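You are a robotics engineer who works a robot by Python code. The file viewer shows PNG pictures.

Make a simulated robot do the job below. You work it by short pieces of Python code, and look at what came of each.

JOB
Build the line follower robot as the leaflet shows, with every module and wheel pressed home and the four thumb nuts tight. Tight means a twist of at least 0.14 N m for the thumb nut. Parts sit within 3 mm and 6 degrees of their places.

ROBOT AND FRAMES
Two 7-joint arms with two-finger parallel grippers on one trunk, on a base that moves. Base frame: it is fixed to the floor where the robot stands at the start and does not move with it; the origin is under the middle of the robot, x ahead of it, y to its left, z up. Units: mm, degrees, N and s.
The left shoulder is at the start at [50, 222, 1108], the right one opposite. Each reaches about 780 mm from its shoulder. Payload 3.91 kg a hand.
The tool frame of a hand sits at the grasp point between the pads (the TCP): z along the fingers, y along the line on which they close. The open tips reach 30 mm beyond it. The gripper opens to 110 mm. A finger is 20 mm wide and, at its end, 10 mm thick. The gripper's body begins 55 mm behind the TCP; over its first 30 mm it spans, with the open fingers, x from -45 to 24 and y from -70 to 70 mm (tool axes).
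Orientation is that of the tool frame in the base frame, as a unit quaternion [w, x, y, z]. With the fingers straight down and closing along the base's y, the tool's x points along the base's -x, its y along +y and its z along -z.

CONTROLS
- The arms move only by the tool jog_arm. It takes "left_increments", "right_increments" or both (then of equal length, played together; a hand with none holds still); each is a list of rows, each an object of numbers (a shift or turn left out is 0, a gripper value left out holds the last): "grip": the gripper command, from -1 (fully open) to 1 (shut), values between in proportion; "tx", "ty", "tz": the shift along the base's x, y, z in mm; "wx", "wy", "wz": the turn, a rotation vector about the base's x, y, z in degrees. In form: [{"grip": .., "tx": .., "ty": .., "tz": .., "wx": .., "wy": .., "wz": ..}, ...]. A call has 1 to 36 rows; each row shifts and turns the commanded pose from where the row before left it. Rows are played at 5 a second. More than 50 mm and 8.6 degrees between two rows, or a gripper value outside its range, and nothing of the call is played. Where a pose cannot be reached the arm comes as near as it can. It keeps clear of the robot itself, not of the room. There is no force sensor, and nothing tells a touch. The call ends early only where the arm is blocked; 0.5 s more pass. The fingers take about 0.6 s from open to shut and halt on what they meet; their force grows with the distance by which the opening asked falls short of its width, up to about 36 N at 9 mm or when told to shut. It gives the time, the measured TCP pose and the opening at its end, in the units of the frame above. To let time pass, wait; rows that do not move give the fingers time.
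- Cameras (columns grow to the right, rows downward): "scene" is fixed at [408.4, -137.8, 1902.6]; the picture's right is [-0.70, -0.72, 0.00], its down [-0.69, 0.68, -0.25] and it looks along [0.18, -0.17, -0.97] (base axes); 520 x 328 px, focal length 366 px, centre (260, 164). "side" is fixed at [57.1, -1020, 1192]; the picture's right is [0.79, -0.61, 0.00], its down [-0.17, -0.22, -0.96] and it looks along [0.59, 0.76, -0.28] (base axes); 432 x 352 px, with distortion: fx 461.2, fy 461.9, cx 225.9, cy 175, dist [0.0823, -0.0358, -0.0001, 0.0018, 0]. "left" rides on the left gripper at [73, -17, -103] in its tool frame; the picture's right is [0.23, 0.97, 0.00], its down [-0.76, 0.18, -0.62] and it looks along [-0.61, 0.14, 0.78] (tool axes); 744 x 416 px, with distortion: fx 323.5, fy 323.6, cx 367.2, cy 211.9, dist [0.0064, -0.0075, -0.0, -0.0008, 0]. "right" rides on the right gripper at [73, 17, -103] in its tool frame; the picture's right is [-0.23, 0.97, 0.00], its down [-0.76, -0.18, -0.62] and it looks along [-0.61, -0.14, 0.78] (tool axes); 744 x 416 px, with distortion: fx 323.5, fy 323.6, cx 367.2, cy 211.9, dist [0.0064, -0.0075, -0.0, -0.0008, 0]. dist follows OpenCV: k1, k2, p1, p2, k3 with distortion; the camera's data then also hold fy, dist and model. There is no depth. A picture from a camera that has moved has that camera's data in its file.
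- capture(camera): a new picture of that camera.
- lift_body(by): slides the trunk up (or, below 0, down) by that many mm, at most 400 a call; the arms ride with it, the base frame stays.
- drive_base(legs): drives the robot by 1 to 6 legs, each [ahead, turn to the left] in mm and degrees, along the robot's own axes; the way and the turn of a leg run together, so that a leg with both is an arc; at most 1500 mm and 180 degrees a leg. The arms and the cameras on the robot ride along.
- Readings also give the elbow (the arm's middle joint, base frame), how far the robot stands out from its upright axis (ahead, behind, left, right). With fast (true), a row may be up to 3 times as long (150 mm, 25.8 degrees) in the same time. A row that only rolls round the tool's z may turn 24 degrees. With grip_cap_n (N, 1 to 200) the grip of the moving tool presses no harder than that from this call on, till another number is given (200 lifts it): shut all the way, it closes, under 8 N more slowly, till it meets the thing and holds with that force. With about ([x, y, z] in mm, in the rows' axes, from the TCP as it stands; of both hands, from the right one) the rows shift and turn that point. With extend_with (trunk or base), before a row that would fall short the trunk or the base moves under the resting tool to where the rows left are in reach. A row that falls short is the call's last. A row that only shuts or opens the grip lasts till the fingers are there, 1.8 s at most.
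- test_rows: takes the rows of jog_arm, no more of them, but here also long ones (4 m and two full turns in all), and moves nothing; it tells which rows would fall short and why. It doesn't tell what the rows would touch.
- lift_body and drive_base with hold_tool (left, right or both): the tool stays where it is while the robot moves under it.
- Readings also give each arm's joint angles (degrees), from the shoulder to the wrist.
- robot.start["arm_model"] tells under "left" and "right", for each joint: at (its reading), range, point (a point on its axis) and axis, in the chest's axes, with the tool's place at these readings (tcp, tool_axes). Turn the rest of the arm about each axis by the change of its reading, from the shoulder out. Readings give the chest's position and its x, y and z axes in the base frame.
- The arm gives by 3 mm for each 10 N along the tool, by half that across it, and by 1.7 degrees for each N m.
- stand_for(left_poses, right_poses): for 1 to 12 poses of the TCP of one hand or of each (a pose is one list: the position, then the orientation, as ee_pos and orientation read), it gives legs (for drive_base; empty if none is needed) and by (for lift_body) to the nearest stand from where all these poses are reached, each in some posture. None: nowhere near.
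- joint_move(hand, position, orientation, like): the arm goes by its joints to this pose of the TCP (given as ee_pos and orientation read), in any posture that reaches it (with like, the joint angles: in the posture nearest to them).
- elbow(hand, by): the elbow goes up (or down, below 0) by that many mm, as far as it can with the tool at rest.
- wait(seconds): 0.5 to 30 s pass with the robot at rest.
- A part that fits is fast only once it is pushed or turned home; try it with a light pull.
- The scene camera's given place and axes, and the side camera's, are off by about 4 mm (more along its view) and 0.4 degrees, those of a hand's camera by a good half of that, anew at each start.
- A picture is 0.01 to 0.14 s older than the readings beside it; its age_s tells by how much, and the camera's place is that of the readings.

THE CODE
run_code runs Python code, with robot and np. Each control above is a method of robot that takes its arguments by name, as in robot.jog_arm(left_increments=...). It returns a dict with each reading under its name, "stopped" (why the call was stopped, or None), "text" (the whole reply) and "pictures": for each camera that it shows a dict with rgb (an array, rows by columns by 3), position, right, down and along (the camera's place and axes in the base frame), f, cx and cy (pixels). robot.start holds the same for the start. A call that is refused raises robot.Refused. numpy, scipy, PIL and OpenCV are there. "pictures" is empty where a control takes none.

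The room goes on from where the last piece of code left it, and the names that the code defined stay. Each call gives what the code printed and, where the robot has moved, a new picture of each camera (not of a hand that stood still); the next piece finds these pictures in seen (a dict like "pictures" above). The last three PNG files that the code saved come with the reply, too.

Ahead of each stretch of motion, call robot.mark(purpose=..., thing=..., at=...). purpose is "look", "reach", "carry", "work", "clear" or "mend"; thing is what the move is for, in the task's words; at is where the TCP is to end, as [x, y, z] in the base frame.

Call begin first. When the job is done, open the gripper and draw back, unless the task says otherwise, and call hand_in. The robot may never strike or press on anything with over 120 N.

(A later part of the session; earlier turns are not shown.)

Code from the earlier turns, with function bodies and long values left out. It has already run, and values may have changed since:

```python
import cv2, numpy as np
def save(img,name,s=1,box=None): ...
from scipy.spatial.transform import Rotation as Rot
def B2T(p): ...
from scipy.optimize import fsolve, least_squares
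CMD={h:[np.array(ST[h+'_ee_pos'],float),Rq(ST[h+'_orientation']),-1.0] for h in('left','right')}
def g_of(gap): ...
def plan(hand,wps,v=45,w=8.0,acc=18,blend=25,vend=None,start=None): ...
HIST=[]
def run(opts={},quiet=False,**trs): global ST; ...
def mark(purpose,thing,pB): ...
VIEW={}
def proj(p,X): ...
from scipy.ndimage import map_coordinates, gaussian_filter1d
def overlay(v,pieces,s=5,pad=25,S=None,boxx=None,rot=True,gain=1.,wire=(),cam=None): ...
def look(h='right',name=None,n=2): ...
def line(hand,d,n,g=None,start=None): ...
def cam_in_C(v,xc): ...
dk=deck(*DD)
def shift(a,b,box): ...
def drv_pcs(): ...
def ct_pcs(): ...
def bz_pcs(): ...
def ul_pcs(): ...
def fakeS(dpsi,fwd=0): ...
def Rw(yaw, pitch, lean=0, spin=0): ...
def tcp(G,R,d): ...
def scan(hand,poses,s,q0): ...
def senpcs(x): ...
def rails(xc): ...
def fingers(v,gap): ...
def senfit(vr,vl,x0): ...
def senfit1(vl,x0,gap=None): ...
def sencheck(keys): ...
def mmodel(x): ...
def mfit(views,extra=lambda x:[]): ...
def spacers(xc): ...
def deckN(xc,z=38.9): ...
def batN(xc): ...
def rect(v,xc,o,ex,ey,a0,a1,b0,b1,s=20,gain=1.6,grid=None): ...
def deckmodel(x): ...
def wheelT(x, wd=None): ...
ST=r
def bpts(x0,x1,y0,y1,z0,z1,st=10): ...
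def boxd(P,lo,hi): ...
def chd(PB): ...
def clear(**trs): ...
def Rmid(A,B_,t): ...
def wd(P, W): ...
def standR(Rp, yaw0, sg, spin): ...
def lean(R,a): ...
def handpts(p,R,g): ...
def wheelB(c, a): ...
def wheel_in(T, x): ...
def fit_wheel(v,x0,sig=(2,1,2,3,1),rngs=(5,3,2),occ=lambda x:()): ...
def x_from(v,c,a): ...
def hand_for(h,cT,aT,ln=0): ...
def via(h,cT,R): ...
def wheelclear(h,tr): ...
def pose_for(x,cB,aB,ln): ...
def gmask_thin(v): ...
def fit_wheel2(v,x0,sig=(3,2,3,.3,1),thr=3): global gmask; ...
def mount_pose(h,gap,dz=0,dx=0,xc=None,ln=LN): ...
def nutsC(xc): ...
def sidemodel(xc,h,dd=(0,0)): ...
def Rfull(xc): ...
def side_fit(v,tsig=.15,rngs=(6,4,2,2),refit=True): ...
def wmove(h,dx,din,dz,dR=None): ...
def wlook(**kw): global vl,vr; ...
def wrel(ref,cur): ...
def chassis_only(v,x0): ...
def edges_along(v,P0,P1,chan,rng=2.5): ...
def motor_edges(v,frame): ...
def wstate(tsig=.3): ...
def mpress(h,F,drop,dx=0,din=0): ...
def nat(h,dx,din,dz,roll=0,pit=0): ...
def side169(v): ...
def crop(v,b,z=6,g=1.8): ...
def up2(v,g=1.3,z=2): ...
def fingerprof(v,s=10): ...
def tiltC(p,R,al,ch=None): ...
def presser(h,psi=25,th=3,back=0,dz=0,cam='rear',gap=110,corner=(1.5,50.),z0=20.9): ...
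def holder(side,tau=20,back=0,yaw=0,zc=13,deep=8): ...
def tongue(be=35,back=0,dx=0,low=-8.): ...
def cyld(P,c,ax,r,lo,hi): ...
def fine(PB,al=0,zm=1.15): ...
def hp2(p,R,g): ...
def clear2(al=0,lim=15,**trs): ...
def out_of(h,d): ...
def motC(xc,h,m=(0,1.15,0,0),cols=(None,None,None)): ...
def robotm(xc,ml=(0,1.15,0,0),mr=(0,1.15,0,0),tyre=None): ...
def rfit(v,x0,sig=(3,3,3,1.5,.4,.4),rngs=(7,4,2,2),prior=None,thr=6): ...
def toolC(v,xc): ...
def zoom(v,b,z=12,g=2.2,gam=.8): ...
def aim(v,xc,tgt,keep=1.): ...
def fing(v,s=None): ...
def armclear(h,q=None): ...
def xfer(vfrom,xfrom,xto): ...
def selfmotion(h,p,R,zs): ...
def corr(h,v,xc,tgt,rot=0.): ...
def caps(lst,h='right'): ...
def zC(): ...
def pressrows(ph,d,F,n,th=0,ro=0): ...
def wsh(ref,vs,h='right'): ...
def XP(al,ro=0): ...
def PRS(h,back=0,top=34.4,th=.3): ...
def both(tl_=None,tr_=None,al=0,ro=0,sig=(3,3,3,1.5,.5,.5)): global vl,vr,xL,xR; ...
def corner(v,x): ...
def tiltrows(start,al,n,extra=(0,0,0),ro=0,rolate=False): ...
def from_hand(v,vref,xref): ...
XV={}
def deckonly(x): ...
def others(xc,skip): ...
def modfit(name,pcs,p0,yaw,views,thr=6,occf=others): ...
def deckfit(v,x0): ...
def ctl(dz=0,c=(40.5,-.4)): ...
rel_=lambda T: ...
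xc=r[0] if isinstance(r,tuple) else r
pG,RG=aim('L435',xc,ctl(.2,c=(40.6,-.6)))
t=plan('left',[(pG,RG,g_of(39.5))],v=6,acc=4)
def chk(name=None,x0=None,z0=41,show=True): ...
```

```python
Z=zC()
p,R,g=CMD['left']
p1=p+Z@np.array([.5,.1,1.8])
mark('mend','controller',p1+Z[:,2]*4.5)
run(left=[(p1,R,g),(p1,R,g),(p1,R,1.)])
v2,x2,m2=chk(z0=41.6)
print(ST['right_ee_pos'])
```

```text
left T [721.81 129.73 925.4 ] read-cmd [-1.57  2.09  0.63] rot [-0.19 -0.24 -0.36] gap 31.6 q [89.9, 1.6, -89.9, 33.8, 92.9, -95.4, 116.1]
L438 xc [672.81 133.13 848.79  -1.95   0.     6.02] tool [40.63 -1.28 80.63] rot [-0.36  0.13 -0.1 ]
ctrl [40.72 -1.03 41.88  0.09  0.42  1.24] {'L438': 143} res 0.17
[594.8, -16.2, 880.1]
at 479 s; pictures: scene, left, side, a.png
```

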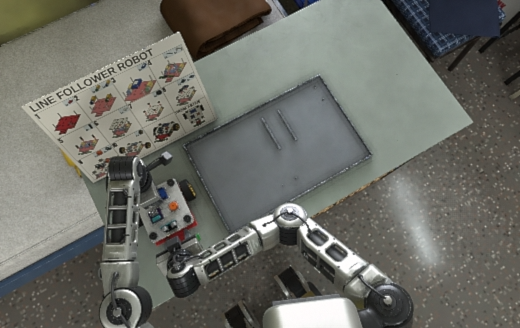

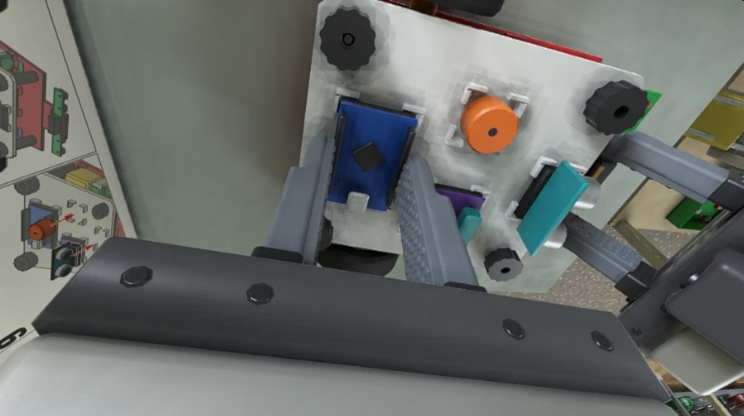

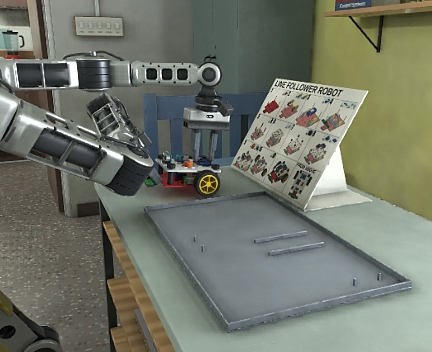

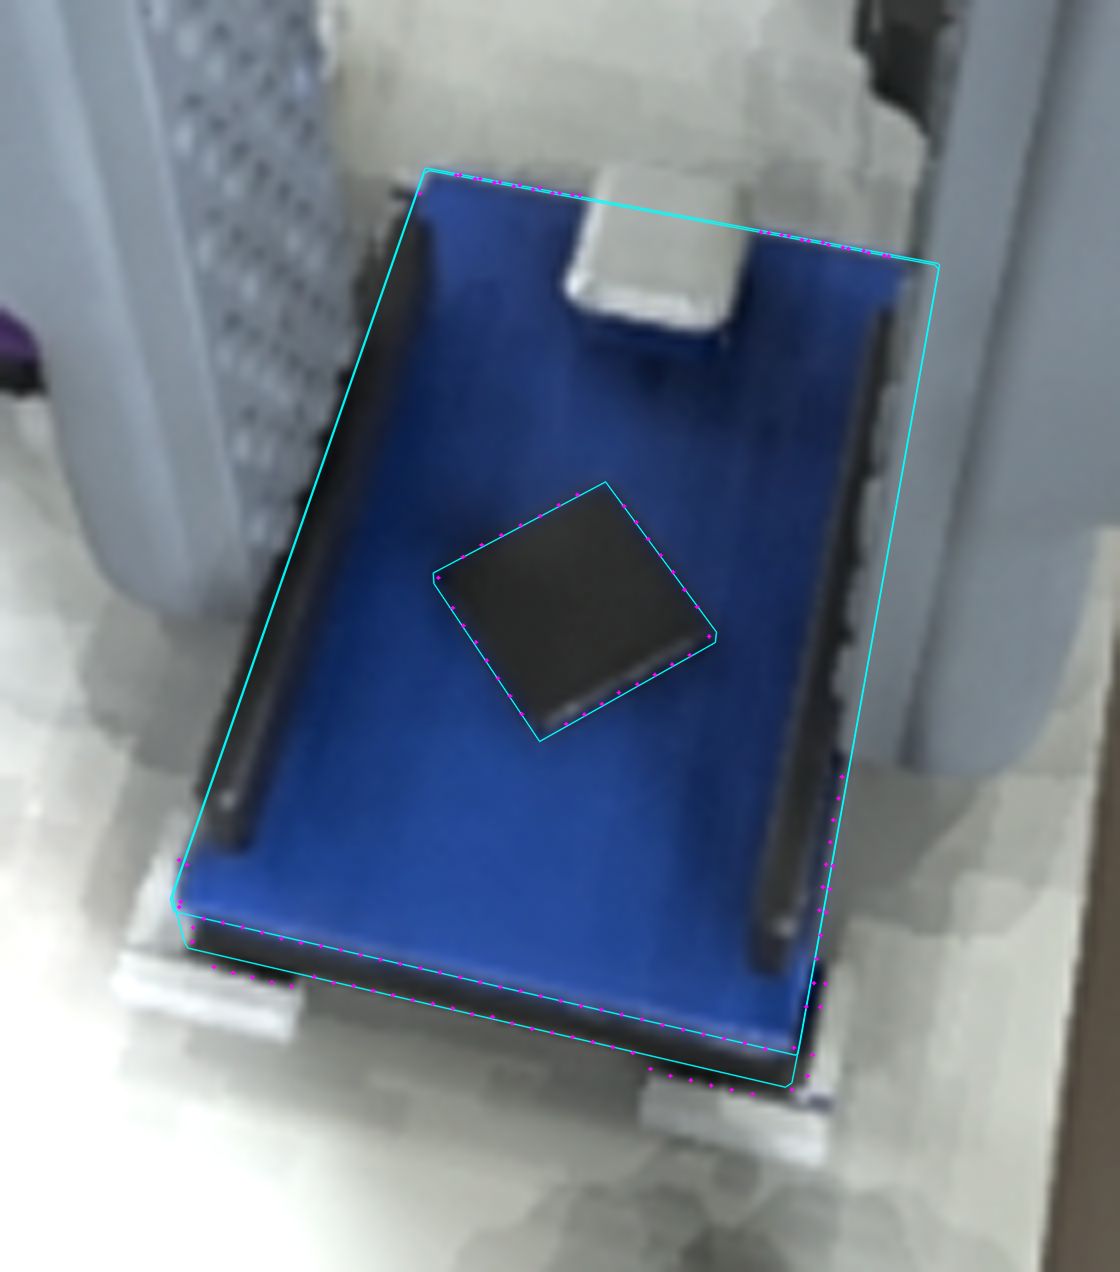

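```python
run(left=line('left',Z[:,2]*4.5,3))
v3,x3,m3=chk(z0=46)
print(ST['right_ee_pos'])
```

```text
left T [722.64 129.32 929.3 ] read-cmd [-1.24  1.71  0.06] rot [-0.19 -0.24 -0.36] gap 31.6 q [90.4, 1.2, -89.7, 32.7, 92.9, -96.0, 115.5]
L439 xc [671.84 132.64 848.58  -1.98  -0.01   6.11] tool [41.47 -0.64 85.79] rot [-0.39  0.11 -0.06]
ctrl [41.59 -0.15 46.57 -0.21 -0.08  0.72] {'L439': 140} res 0.20
[594.8, -16.2, 880.1]
at 480 s; pictures: scene, left, side, a.png
```

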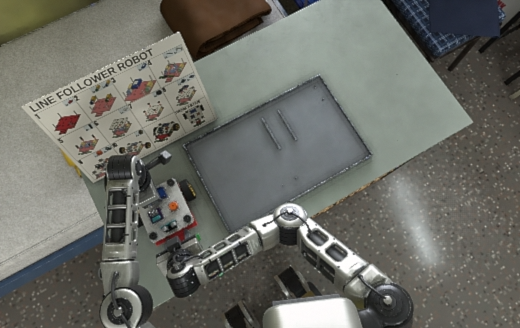

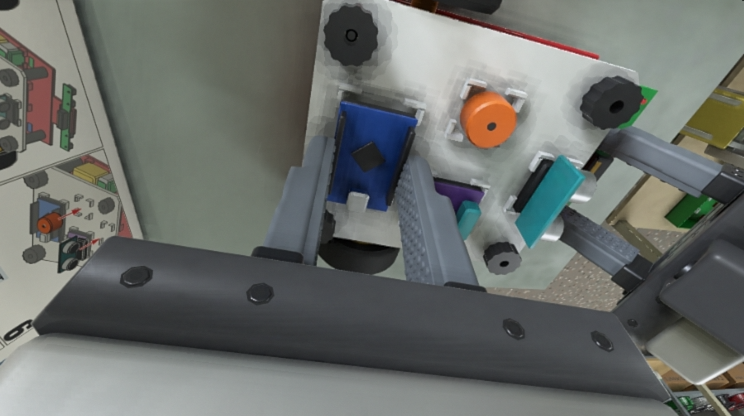

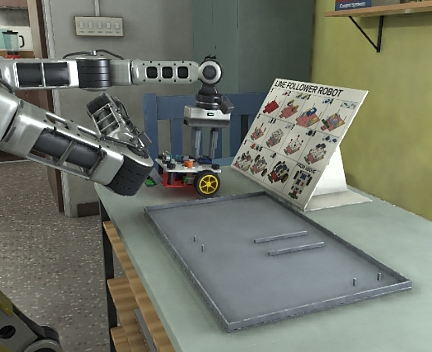

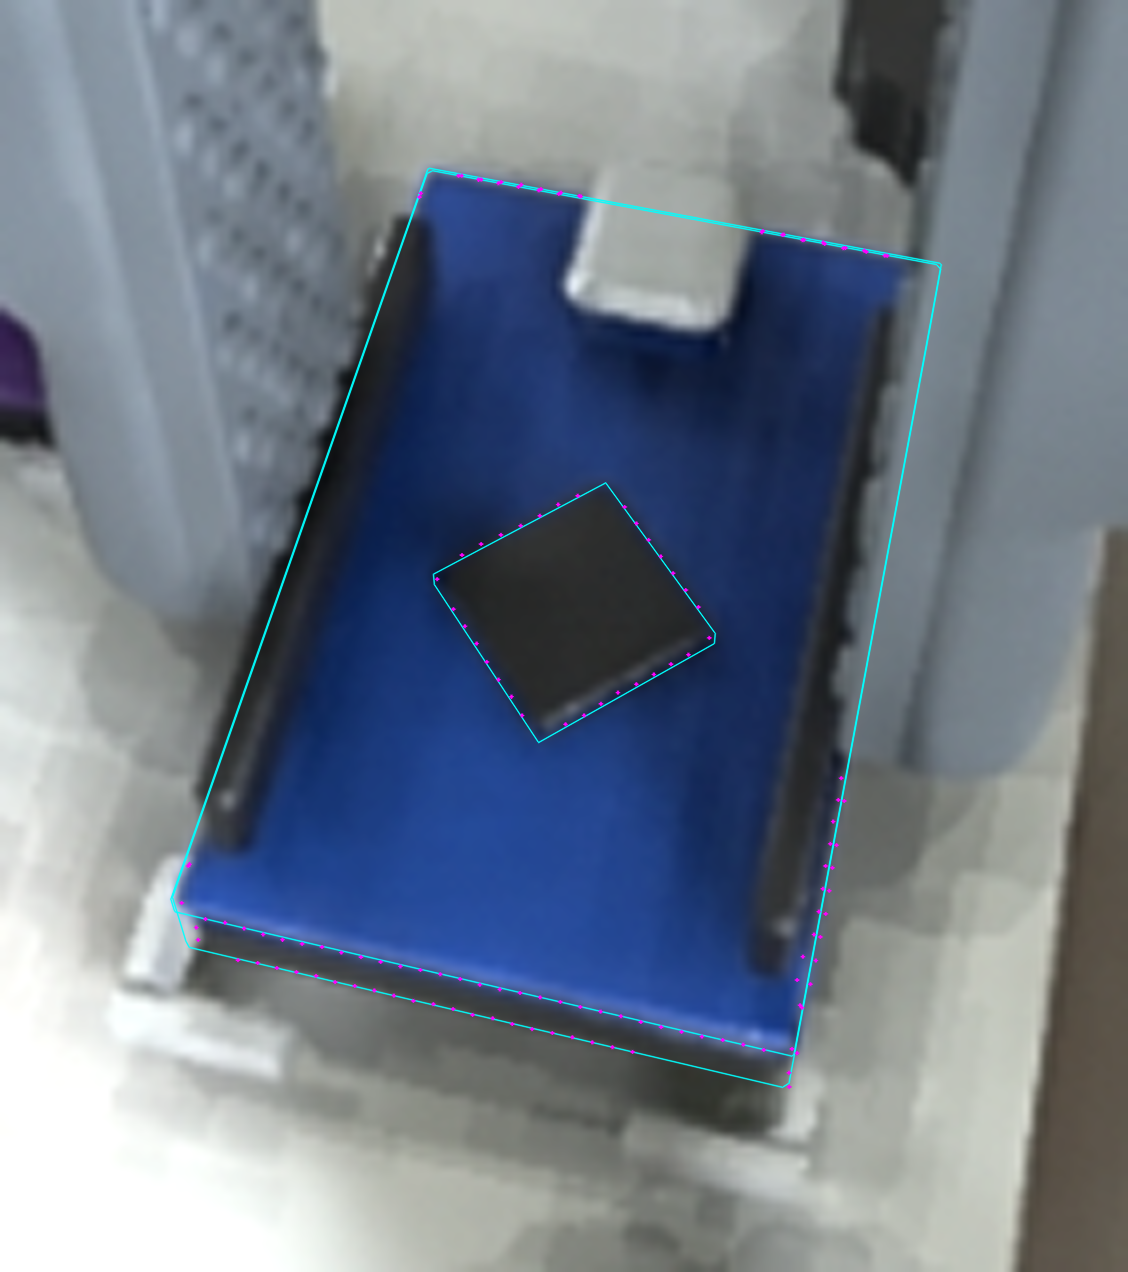

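```python
p,R,g=CMD['left']
a=p+Z@np.array([-1.1,-.4,-.6]);b=p+Z@np.array([-1.15,-.4,-5.2])
mark('mend','controller',p+Z@np.array([-1.15,-.4,-7.1]))
run(left=[(a,R,g),((a*2+b)/3,R,g),((a+2*b)/3,R,g),(b,R,g)])
v4,x4,m4=chk(z0=41.6)
print(ST['right_ee_pos'])
```

```text
left T [721.74 131.57 922.7 ] read-cmd [-0.41  4.29 -1.5 ] rot [-0.21 -0.08 -0.36] gap 31.6 q [89.8, 1.9, -89.7, 34.3, 92.7, -95.5, 116.3]
L440 xc [672.14 134.32 848.04  -1.9   -0.1    6.16] tool [40.13 -0.99 80.41] rot [-0.31  0.18 -0.13]
ctrl [40.11 -0.48 41.27  0.13  0.56  0.85] {'L440': 132} res 0.15
[594.8, -16.3, 879.9]
at 481 s; pictures: scene, left, side, a.png
```

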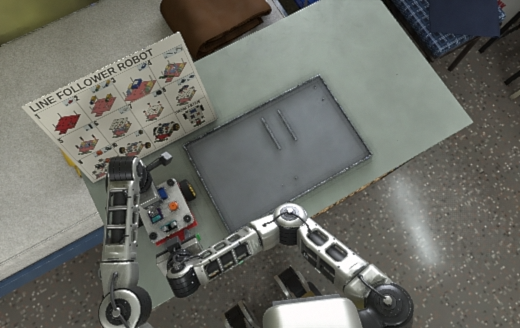

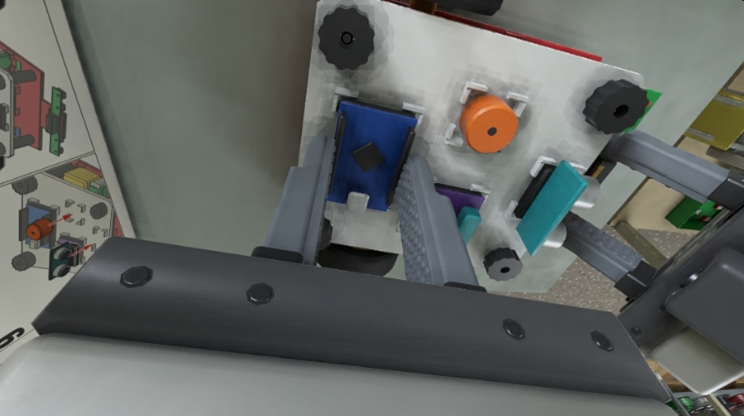

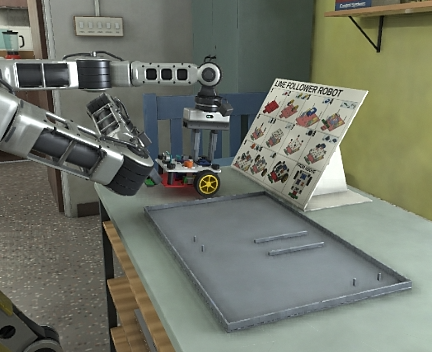

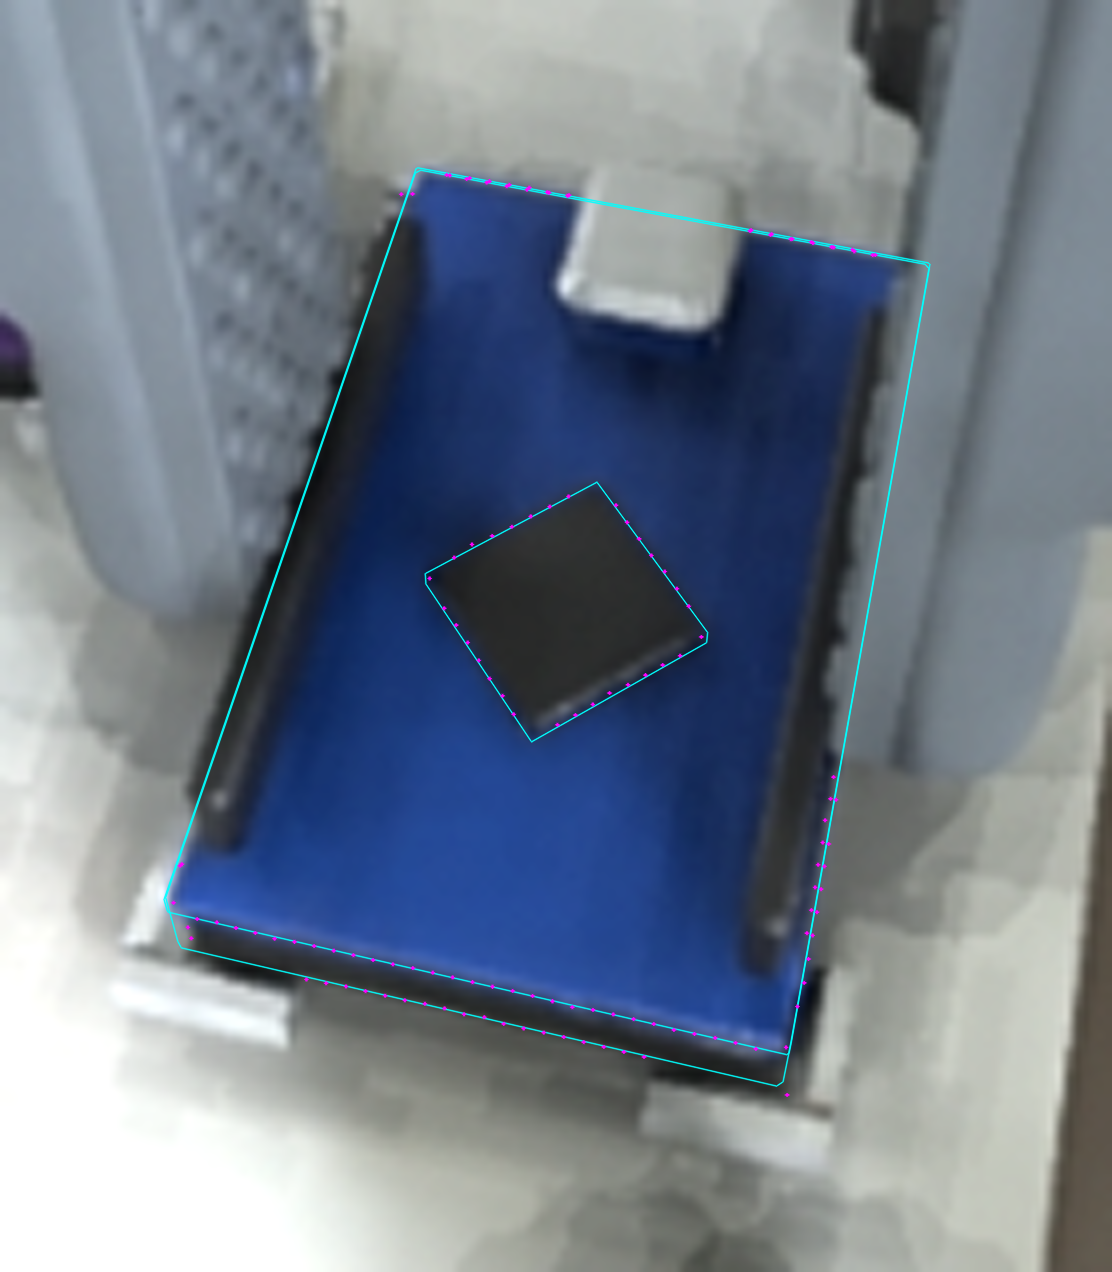

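```python
L0=list(CMD['left']);R0=list(CMD['right'])
mark('work','controller',L0[0]-Z[:,2]*1.8)
run(left=line('left',-Z[:,2]*13,5),right=line('right',Z[:,2]*1.0,5))
v5,x5,m5=chk(z0=39.7)
```

```text
left T [720.58 129.3  923.5 ] read-cmd [-0.15  1.97 12.22] rot [-0.4  -0.51 -0.25] gap 31.6 q [89.5, 2.4, -89.4, 35.3, 92.3, -95.0, 116.7]
right T [580.23 136.21 878.8 ] read-cmd [-0.98  0.34 -2.87] rot [-0.03  0.21  0.1 ] gap 43.1 q [59.1, -5.4, -74.5, 90.4, 23.6, -104.9, 83.4]
L441 xc [672.19 133.12 847.97  -1.79  -0.21   5.8 ] tool [40.29 -1.34 79.43] rot [-0.36  0.04 -0.15]
ctrl [40.42 -1.1  40.66  0.01  0.29  1.32] {'L441': 141} res 0.16
at 483 s; pictures: scene, side, a.png
```

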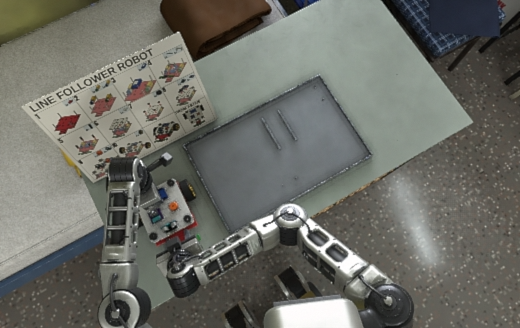

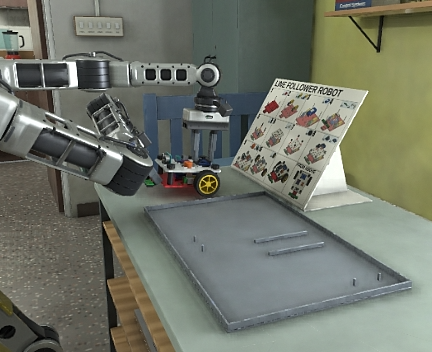

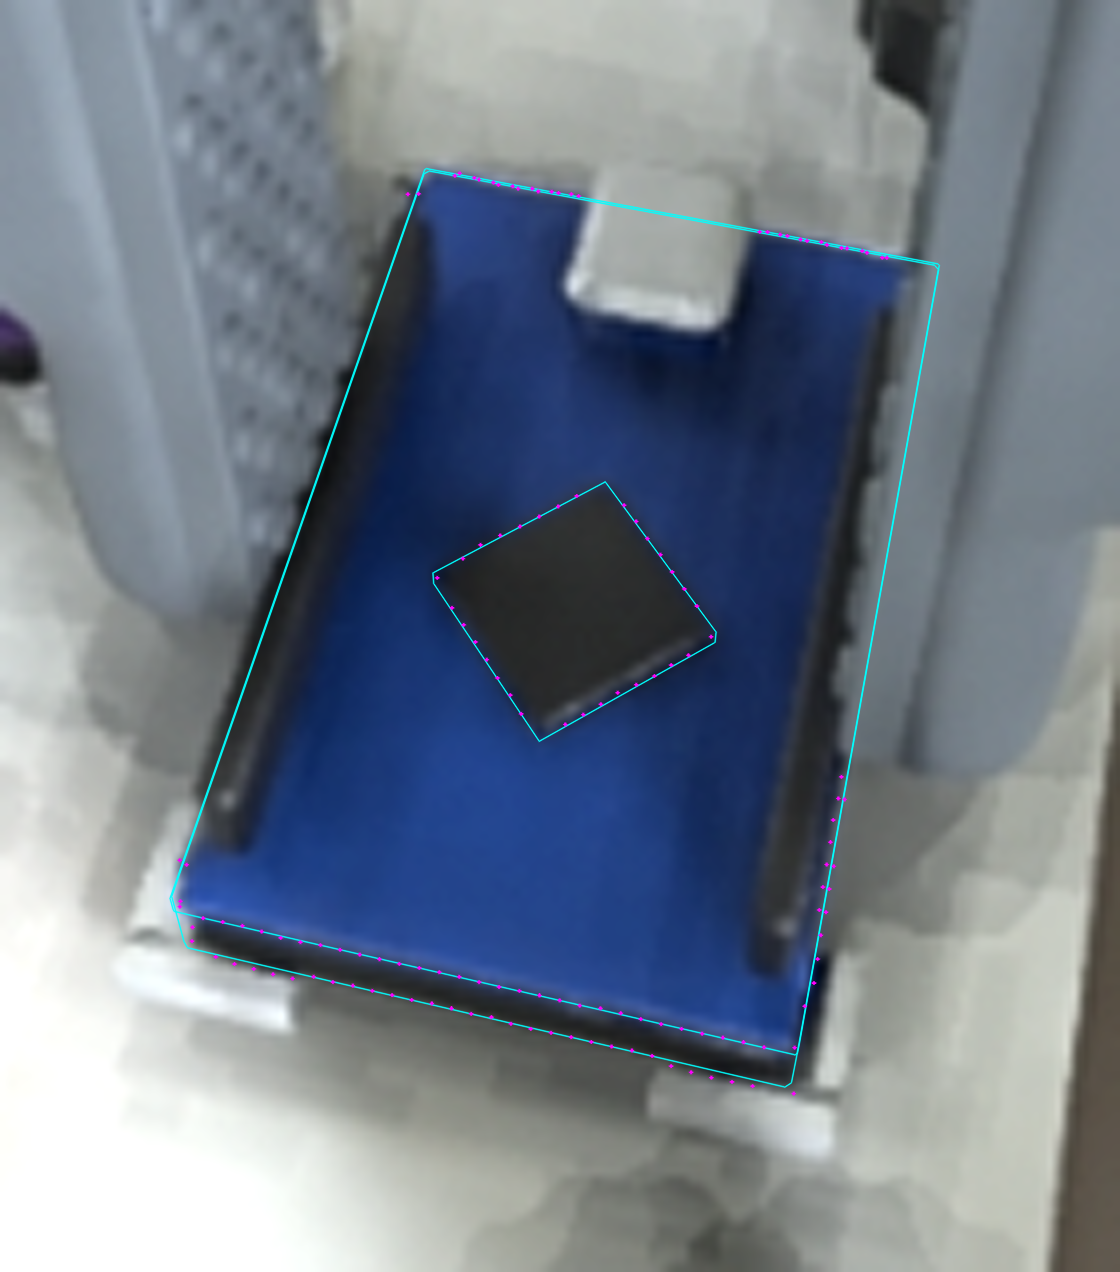

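```python
for v in('L435','L437','L438','L440','L441'):
    modfit('buzz',bz_pcs(),(-8,-30.4,39.5),0,[v]);modfit('ultra',ul_pcs(),(-55.9,-.4,39.5),0,[v])
b=(322,78,436,130)
ims=[np.rot90(zoom(v,b,z=12,g=1.2,gam=.8),2) for v in('L438','L440','L441')]
save(np.vstack(ims).copy(),'a.png')
```

```text
buzz [ -8.02 -30.32  38.75   0.12  -0.51  -0.66] {'L435': 63} res 0.13
ultra [-55.89  -0.38  38.73   1.54  -1.34  -0.07] {'L435': 108} res 0.22
buzz [ -8.02 -30.33  38.87   0.1   -0.38  -0.41] {'L437': 69} res 0.13
ultra [-56.02  -0.23  38.5    1.41  -1.14  -0.33] {'L437': 103} res 0.21
buzz [ -8.   -30.35  38.89   0.11  -0.55  -0.48] {'L438': 67} res 0.17
ultra [-55.89  -0.38  38.67   1.39  -1.18  -0.23] {'L438': 104} res 0.20
buzz [ -7.97 -30.4   38.96   0.14  -0.59  -0.49] {'L440': 69} res 0.20
ultra [-56.33   0.01  38.07   1.    -0.96  -0.32] {'L440': 100} res 0.21
buzz [ -8.03 -30.31  38.82   0.19  -0.5   -0.48] {'L441': 69} res 0.18
ultra [-56.13  -0.09  38.31   1.21  -1.    -0.4 ] {'L441': 102} res 0.21
at 483 s; pictures: a.png
```

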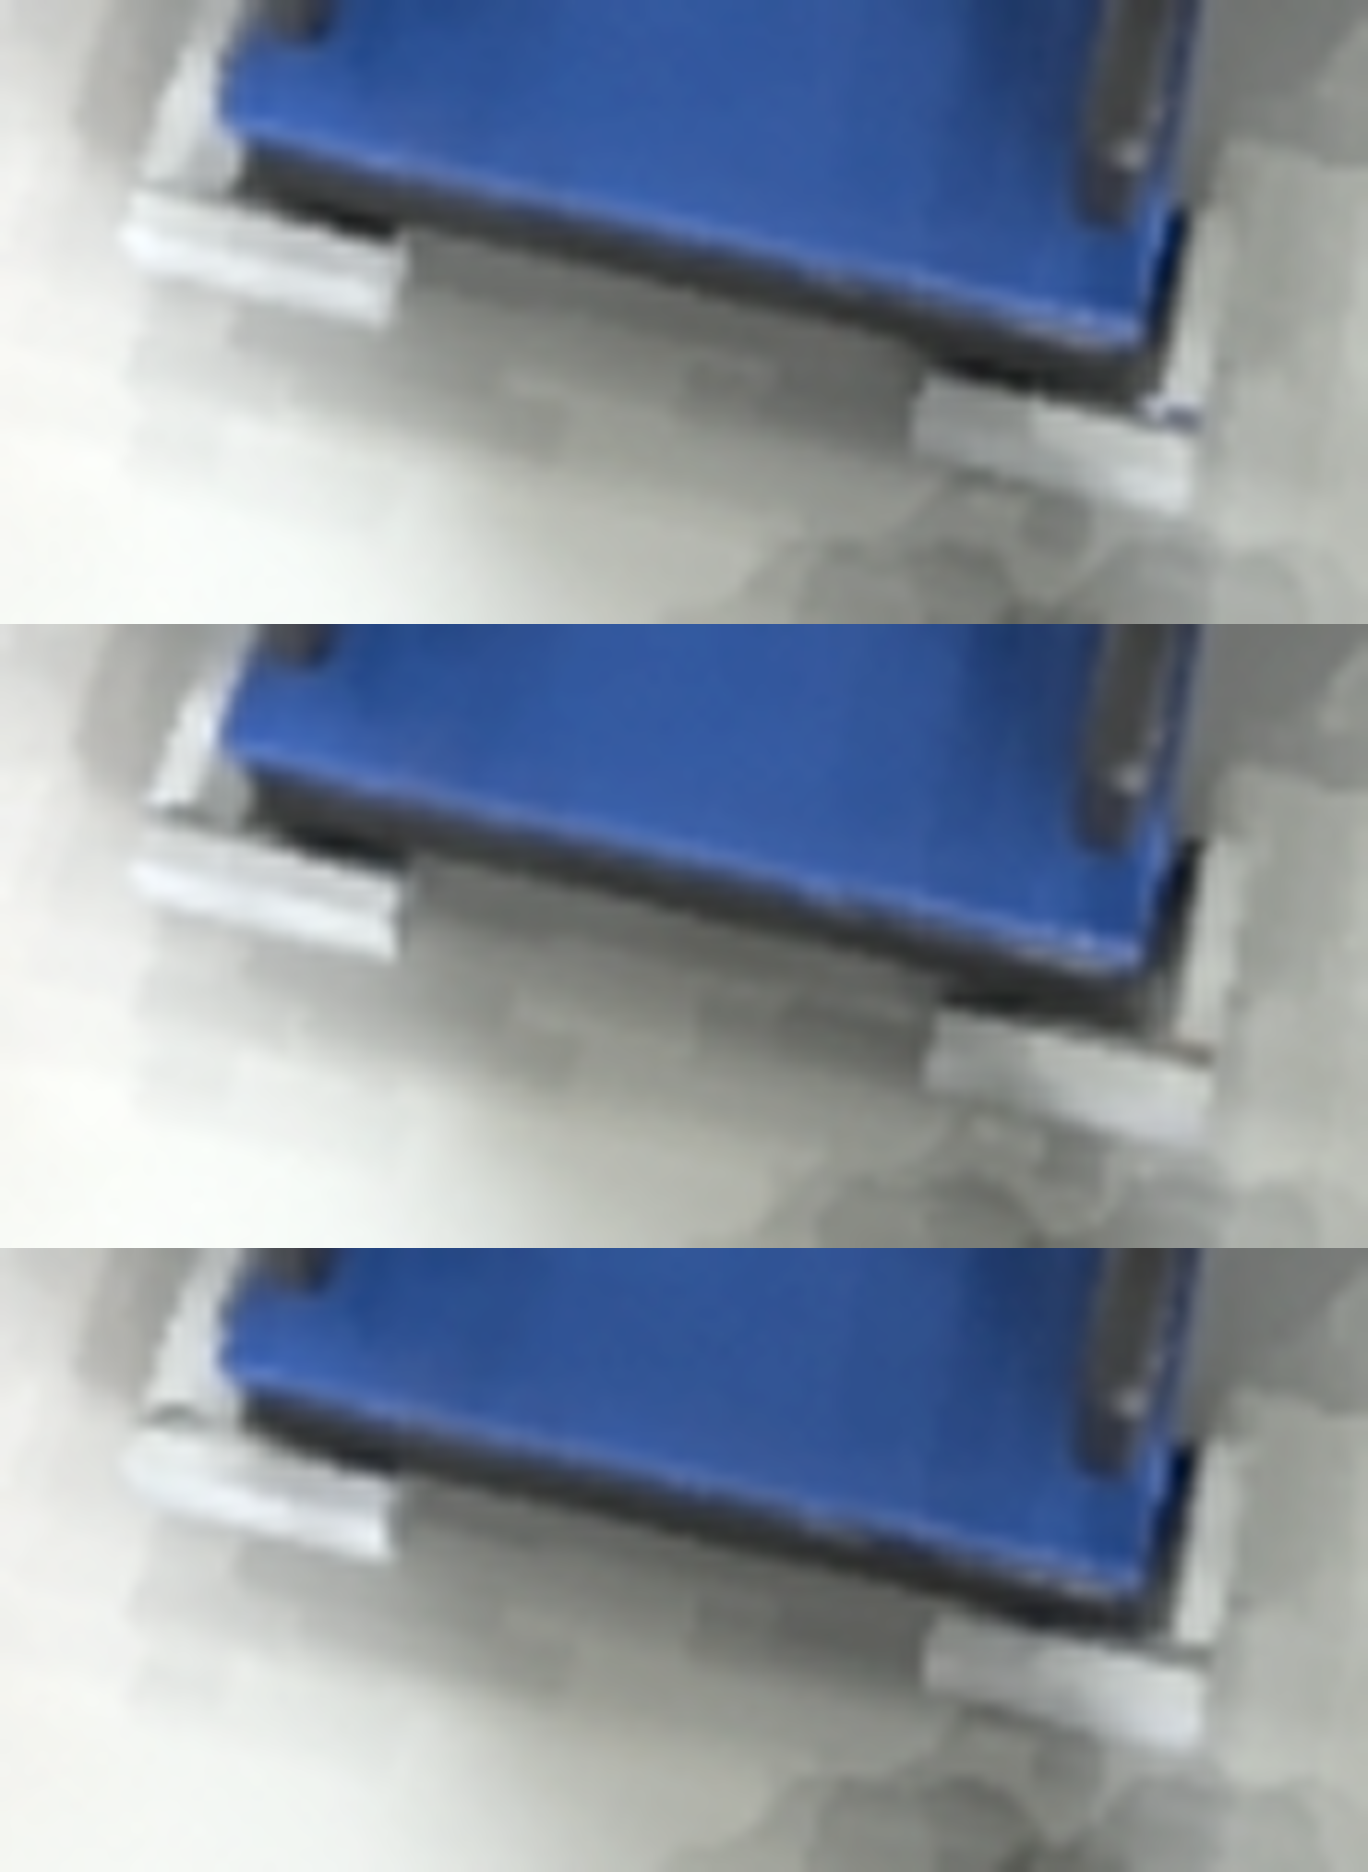

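```python
FE=[((59.1,-50.2,51),19),((-57,-50.2,51),20),((-57,50.2,51),13),((-8,-30.4,52),20),((-56,-8,60),22),((-20,-42,42),9),((3,-42,42),9),((3,-19,42),9),((27,-28,42),0),((-23,7,44),9)]
def track(a,b,feats=FE,pr=False):
    ca=cam_in_C(a,XV[a]);cb=cam_in_C(b,XV[b]);X=[];U=[]
    A=cv2.GaussianBlur(VIEW[a]['rgb'].astype(np.float32),(0,0),.6);B=cv2.GaussianBlur(VIEW[b]['rgb'].astype(np.float32),(0,0),.6)
    for P,r in feats:
        if not r: continue
        P=np.array(P,float);n=int(r*2);g=np.linspace(-1,1,n)
        d=np.linalg.norm(P-ca['position']);s=r*d/323.5
        ex,ey=np.array([1.,0,0]),np.array([0,1.,0]);G=(P+g[None,:,None]*s*ex+g[:,None,None]*s*ey).reshape(-1,3)
        ua=proj(ca,G).astype(np.float32);ub=proj(cb,G).astype(np.float32)
        Ia=np.stack([map_coordinates(A[...,k],[ua[:,1],ua[:,0]],order=3,mode='nearest') for k in range(3)],1)
        def res(z):
            Ib=np.stack([map_coordinates(Bs[k],[ub[:,1]+z[1],ub[:,0]+z[0]],order=3,mode='nearest',prefilter=False) for k in range(3)],1)
            return (Ib*z[2]+z[3]-Ia).ravel()
        if 'Bs' not in locals(): Bs=[spline_filter(B[...,k],3) for k in range(3)]
        o=least_squares(res,[0.01,0.01,1,0],loss='soft_l1',f_scale=5,diff_step=None,x_scale=[1,1,.1,10])
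        X.append(P);U.append(proj(cb,P[None])[0]+o.x[:2])
        if pr: print(P,o.x.round(2))
    return np.array(X),np.array(U)
from scipy.ndimage import map_coordinates,spline_filter
def refit(a,b,feats=FE):
    X,U=track(a,b,feats)
    def res(x): return ((proj(cam_in_C(b,x),X)-U)/.08).ravel()
    o=least_squares(res,XV[b],loss='soft_l1');p,R=toolC(b,o.x)
    print(b,'tool',p.round(2),'rot',np.degrees(Rot.from_matrix(R@ctl()[1].T).as_rotvec()).round(2),'tip',(p+R[:,2]*38.9).round(2),'res',np.abs(res(o.x)*.08).mean().round(3));return o.x
for v in('L437','L438','L439','L440','L441'): refit('L438',v)
print(shift('L438','L441',(345,135,395,185)),shift('L438','L440',(345,135,395,185)))
```

```text
L437 tool [40.19 -0.65 78.15] rot [-0.51  0.32 -0.06] tip [39.98 -0.99 39.25] res 0.048
L438 tool [40.63 -1.28 80.63] rot [-0.36  0.13 -0.1 ] tip [40.54 -1.52 41.74] res 0.0
L439 tool [41.4 -0.7 85.9] rot [-0.34  0.01 -0.05] tip [41.39 -0.93 47.  ] res 0.096
L440 tool [40.15 -1.02 80.47] rot [-0.3   0.16 -0.13] tip [40.04 -1.22 41.57] res 0.03
L441 tool [40.33 -1.29 79.3 ] rot [-0.46  0.13 -0.14] tip [40.24 -1.6  40.4 ] res 0.051
[ 0.04 -0.09] [ 0.1  -0.03]
at 483 s; pictures: none, as the robot has not moved
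```

```python
mark('work','controller',L0[0]-Z[:,2]*1.0)
run(left=line('left',Z[:,2]*13.4,5),right=line('right',-Z[:,2]*1.0,5))
v6,x6,m6=chk(z0=40.5)
refit('L438',v6);print(shift('L441',v6,(345,135,395,185)))
b=(322,78,436,130)
ims=[np.rot90(zoom(v,b,z=9,g=1.2,gam=.8),2) for v in('L438','L441',v6)]
save(np.vstack(ims).copy(),'a.png')
```

```text
left T [721.11 129.23 923.8 ] read-cmd [-1.08  1.96 -0.8 ] rot [-0.1  -0.31 -0.27] gap 31.6 q [89.6, 2.1, -89.2, 34.9, 92.1, -95.5, 116.6]
right T [580.18 135.99 880.1 ] read-cmd [-0.92  0.12 -0.57] rot [0.1  0.34 0.01] gap 43.1 q [59.1, -5.4, -74.3, 90.7, 23.6, -105.1, 83.5]
L442 xc [671.95 133.37 848.96  -1.88   0.09   5.91] tool [40.42 -1.36 79.42] rot [-0.34  0.21 -0.12]
ctrl [40.44 -1.12 40.67  0.    0.3   1.35] {'L442': 140} res 0.09
L442 tool [40.43 -1.3  79.31] rot [-0.46  0.29 -0.12] tip [40.24 -1.61 40.41] res 0.062
[0.03 0.02]
at 484 s; pictures: scene, side, a.png
```

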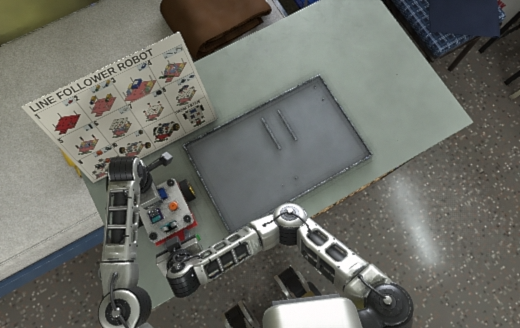

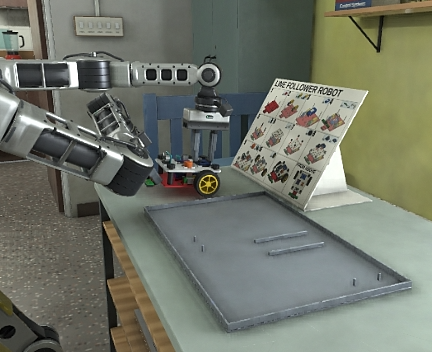

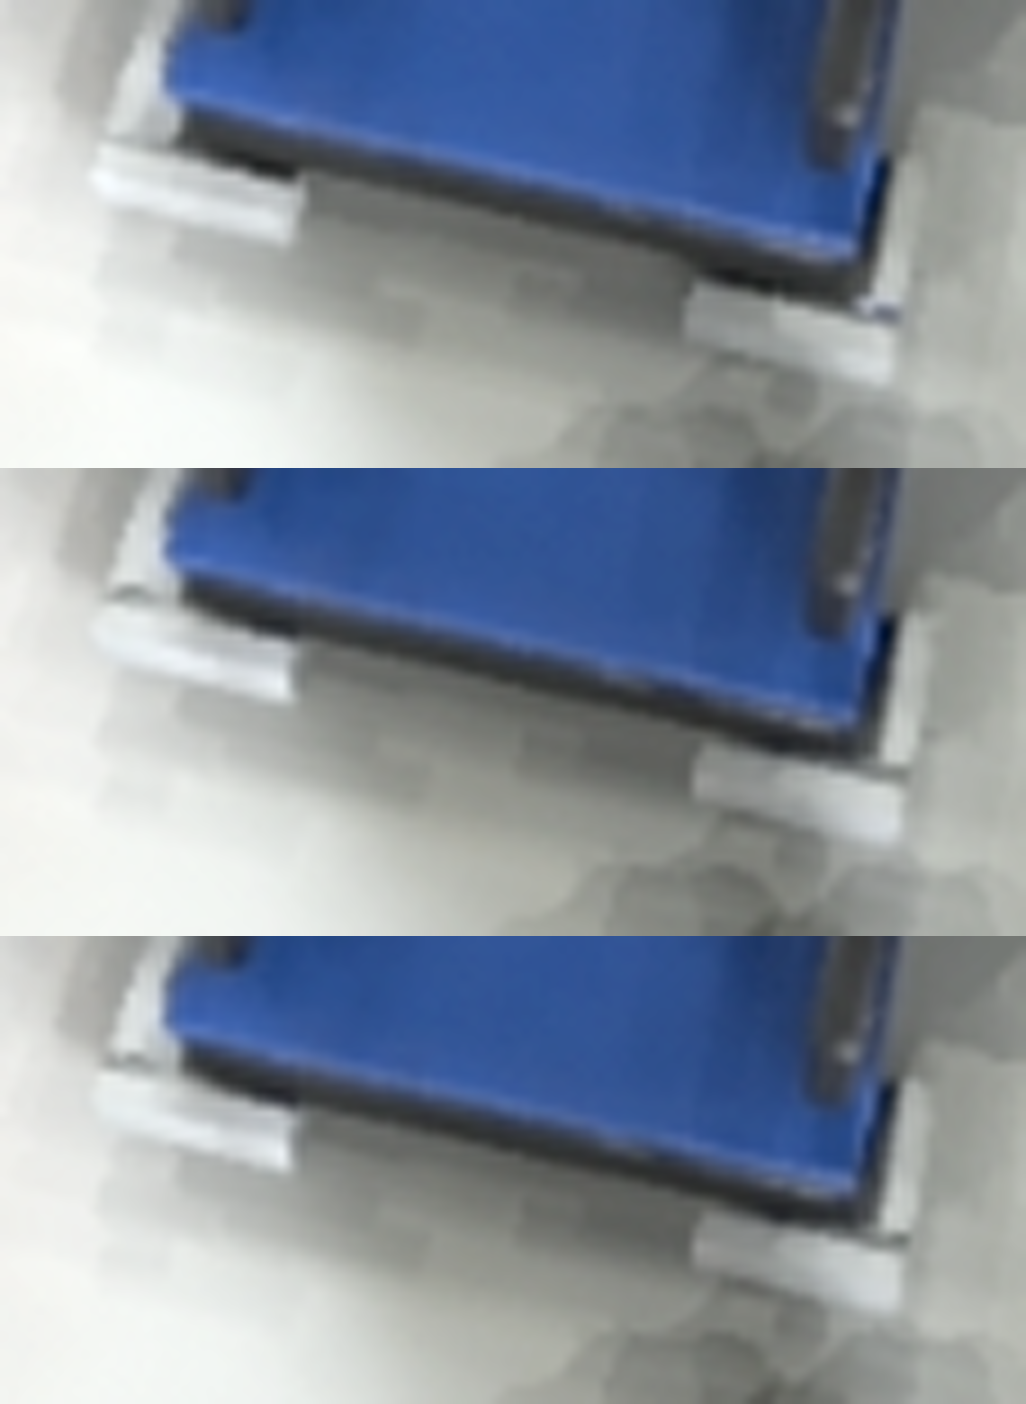

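```python
vr=look('right');print(vr)
for bx in((0,240,110,300),(640,60,744,190),(20,90,160,200),(320,100,410,170),(350,185,420,235)):
    print(bx,shift('R436',vr,bx).round(2))
for bx in((0,0,90,100),(20,150,110,260)):
    print('L',bx,shift('L440','L442',bx).round(2),shift('L440','L441',bx).round(2),shift('L440','L439',bx).round(2))
```

```text
R443
(0, 240, 110, 300) [-0.29  1.92]
(640, 60, 744, 190) [-0.65  1.07]
(20, 90, 160, 200) [-3.75  0.13]
(320, 100, 410, 170) [-0.02 -0.86]
(350, 185, 420, 235) [0.12 0.73]
L (0, 0, 90, 100) [-0.64  0.48] [0.11 0.43] [11.47 -2.81]
L (20, 150, 110, 260) [-0.25  0.51] [-0.23  0.29] [ 9.35 -5.64]
at 484 s; pictures: none, as the robot has not moved
```

```python
p,R,g=CMD['left'];p1=p-Z[:,2]*1.9
mark('clear','controller',p1)
run(left=[(p1,R,1.),(p1,R,1.),(p1,R,1.),(p1,R,g_of(42))])
v7,x7,m7=chk(z0=40.5)
x7r=refit('L438',v7)
b=(322,78,436,130)
ims=[np.rot90(zoom(v,b,z=9,g=1.2,gam=.8),2) for v in('L437','L441',v7)]
save(np.vstack(ims).copy(),'b.png')
```

```text
left T [720.75 129.03 923.2 ] read-cmd [-1.24  1.75  0.49] rot [ 0.11 -0.05 -0.28] gap 42.4 q [89.5, 2.0, -89.2, 34.6, 92.0, -95.6, 116.5]
L444 xc [672.14 133.53 847.59  -1.87  -0.01   5.74] tool [40.75 -1.82 79.17] rot [-0.08  0.61 -0.13]
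ctrl [40.35 -1.25 40.95  0.42  1.13  1.48] {'L444': 140} res 0.12
L444 tool [40.87 -1.59 78.7 ] rot [-0.39  0.91 -0.09] tip [40.25 -1.86 39.81] res 0.097
at 486 s; pictures: scene, left, side, a.png, b.png
```

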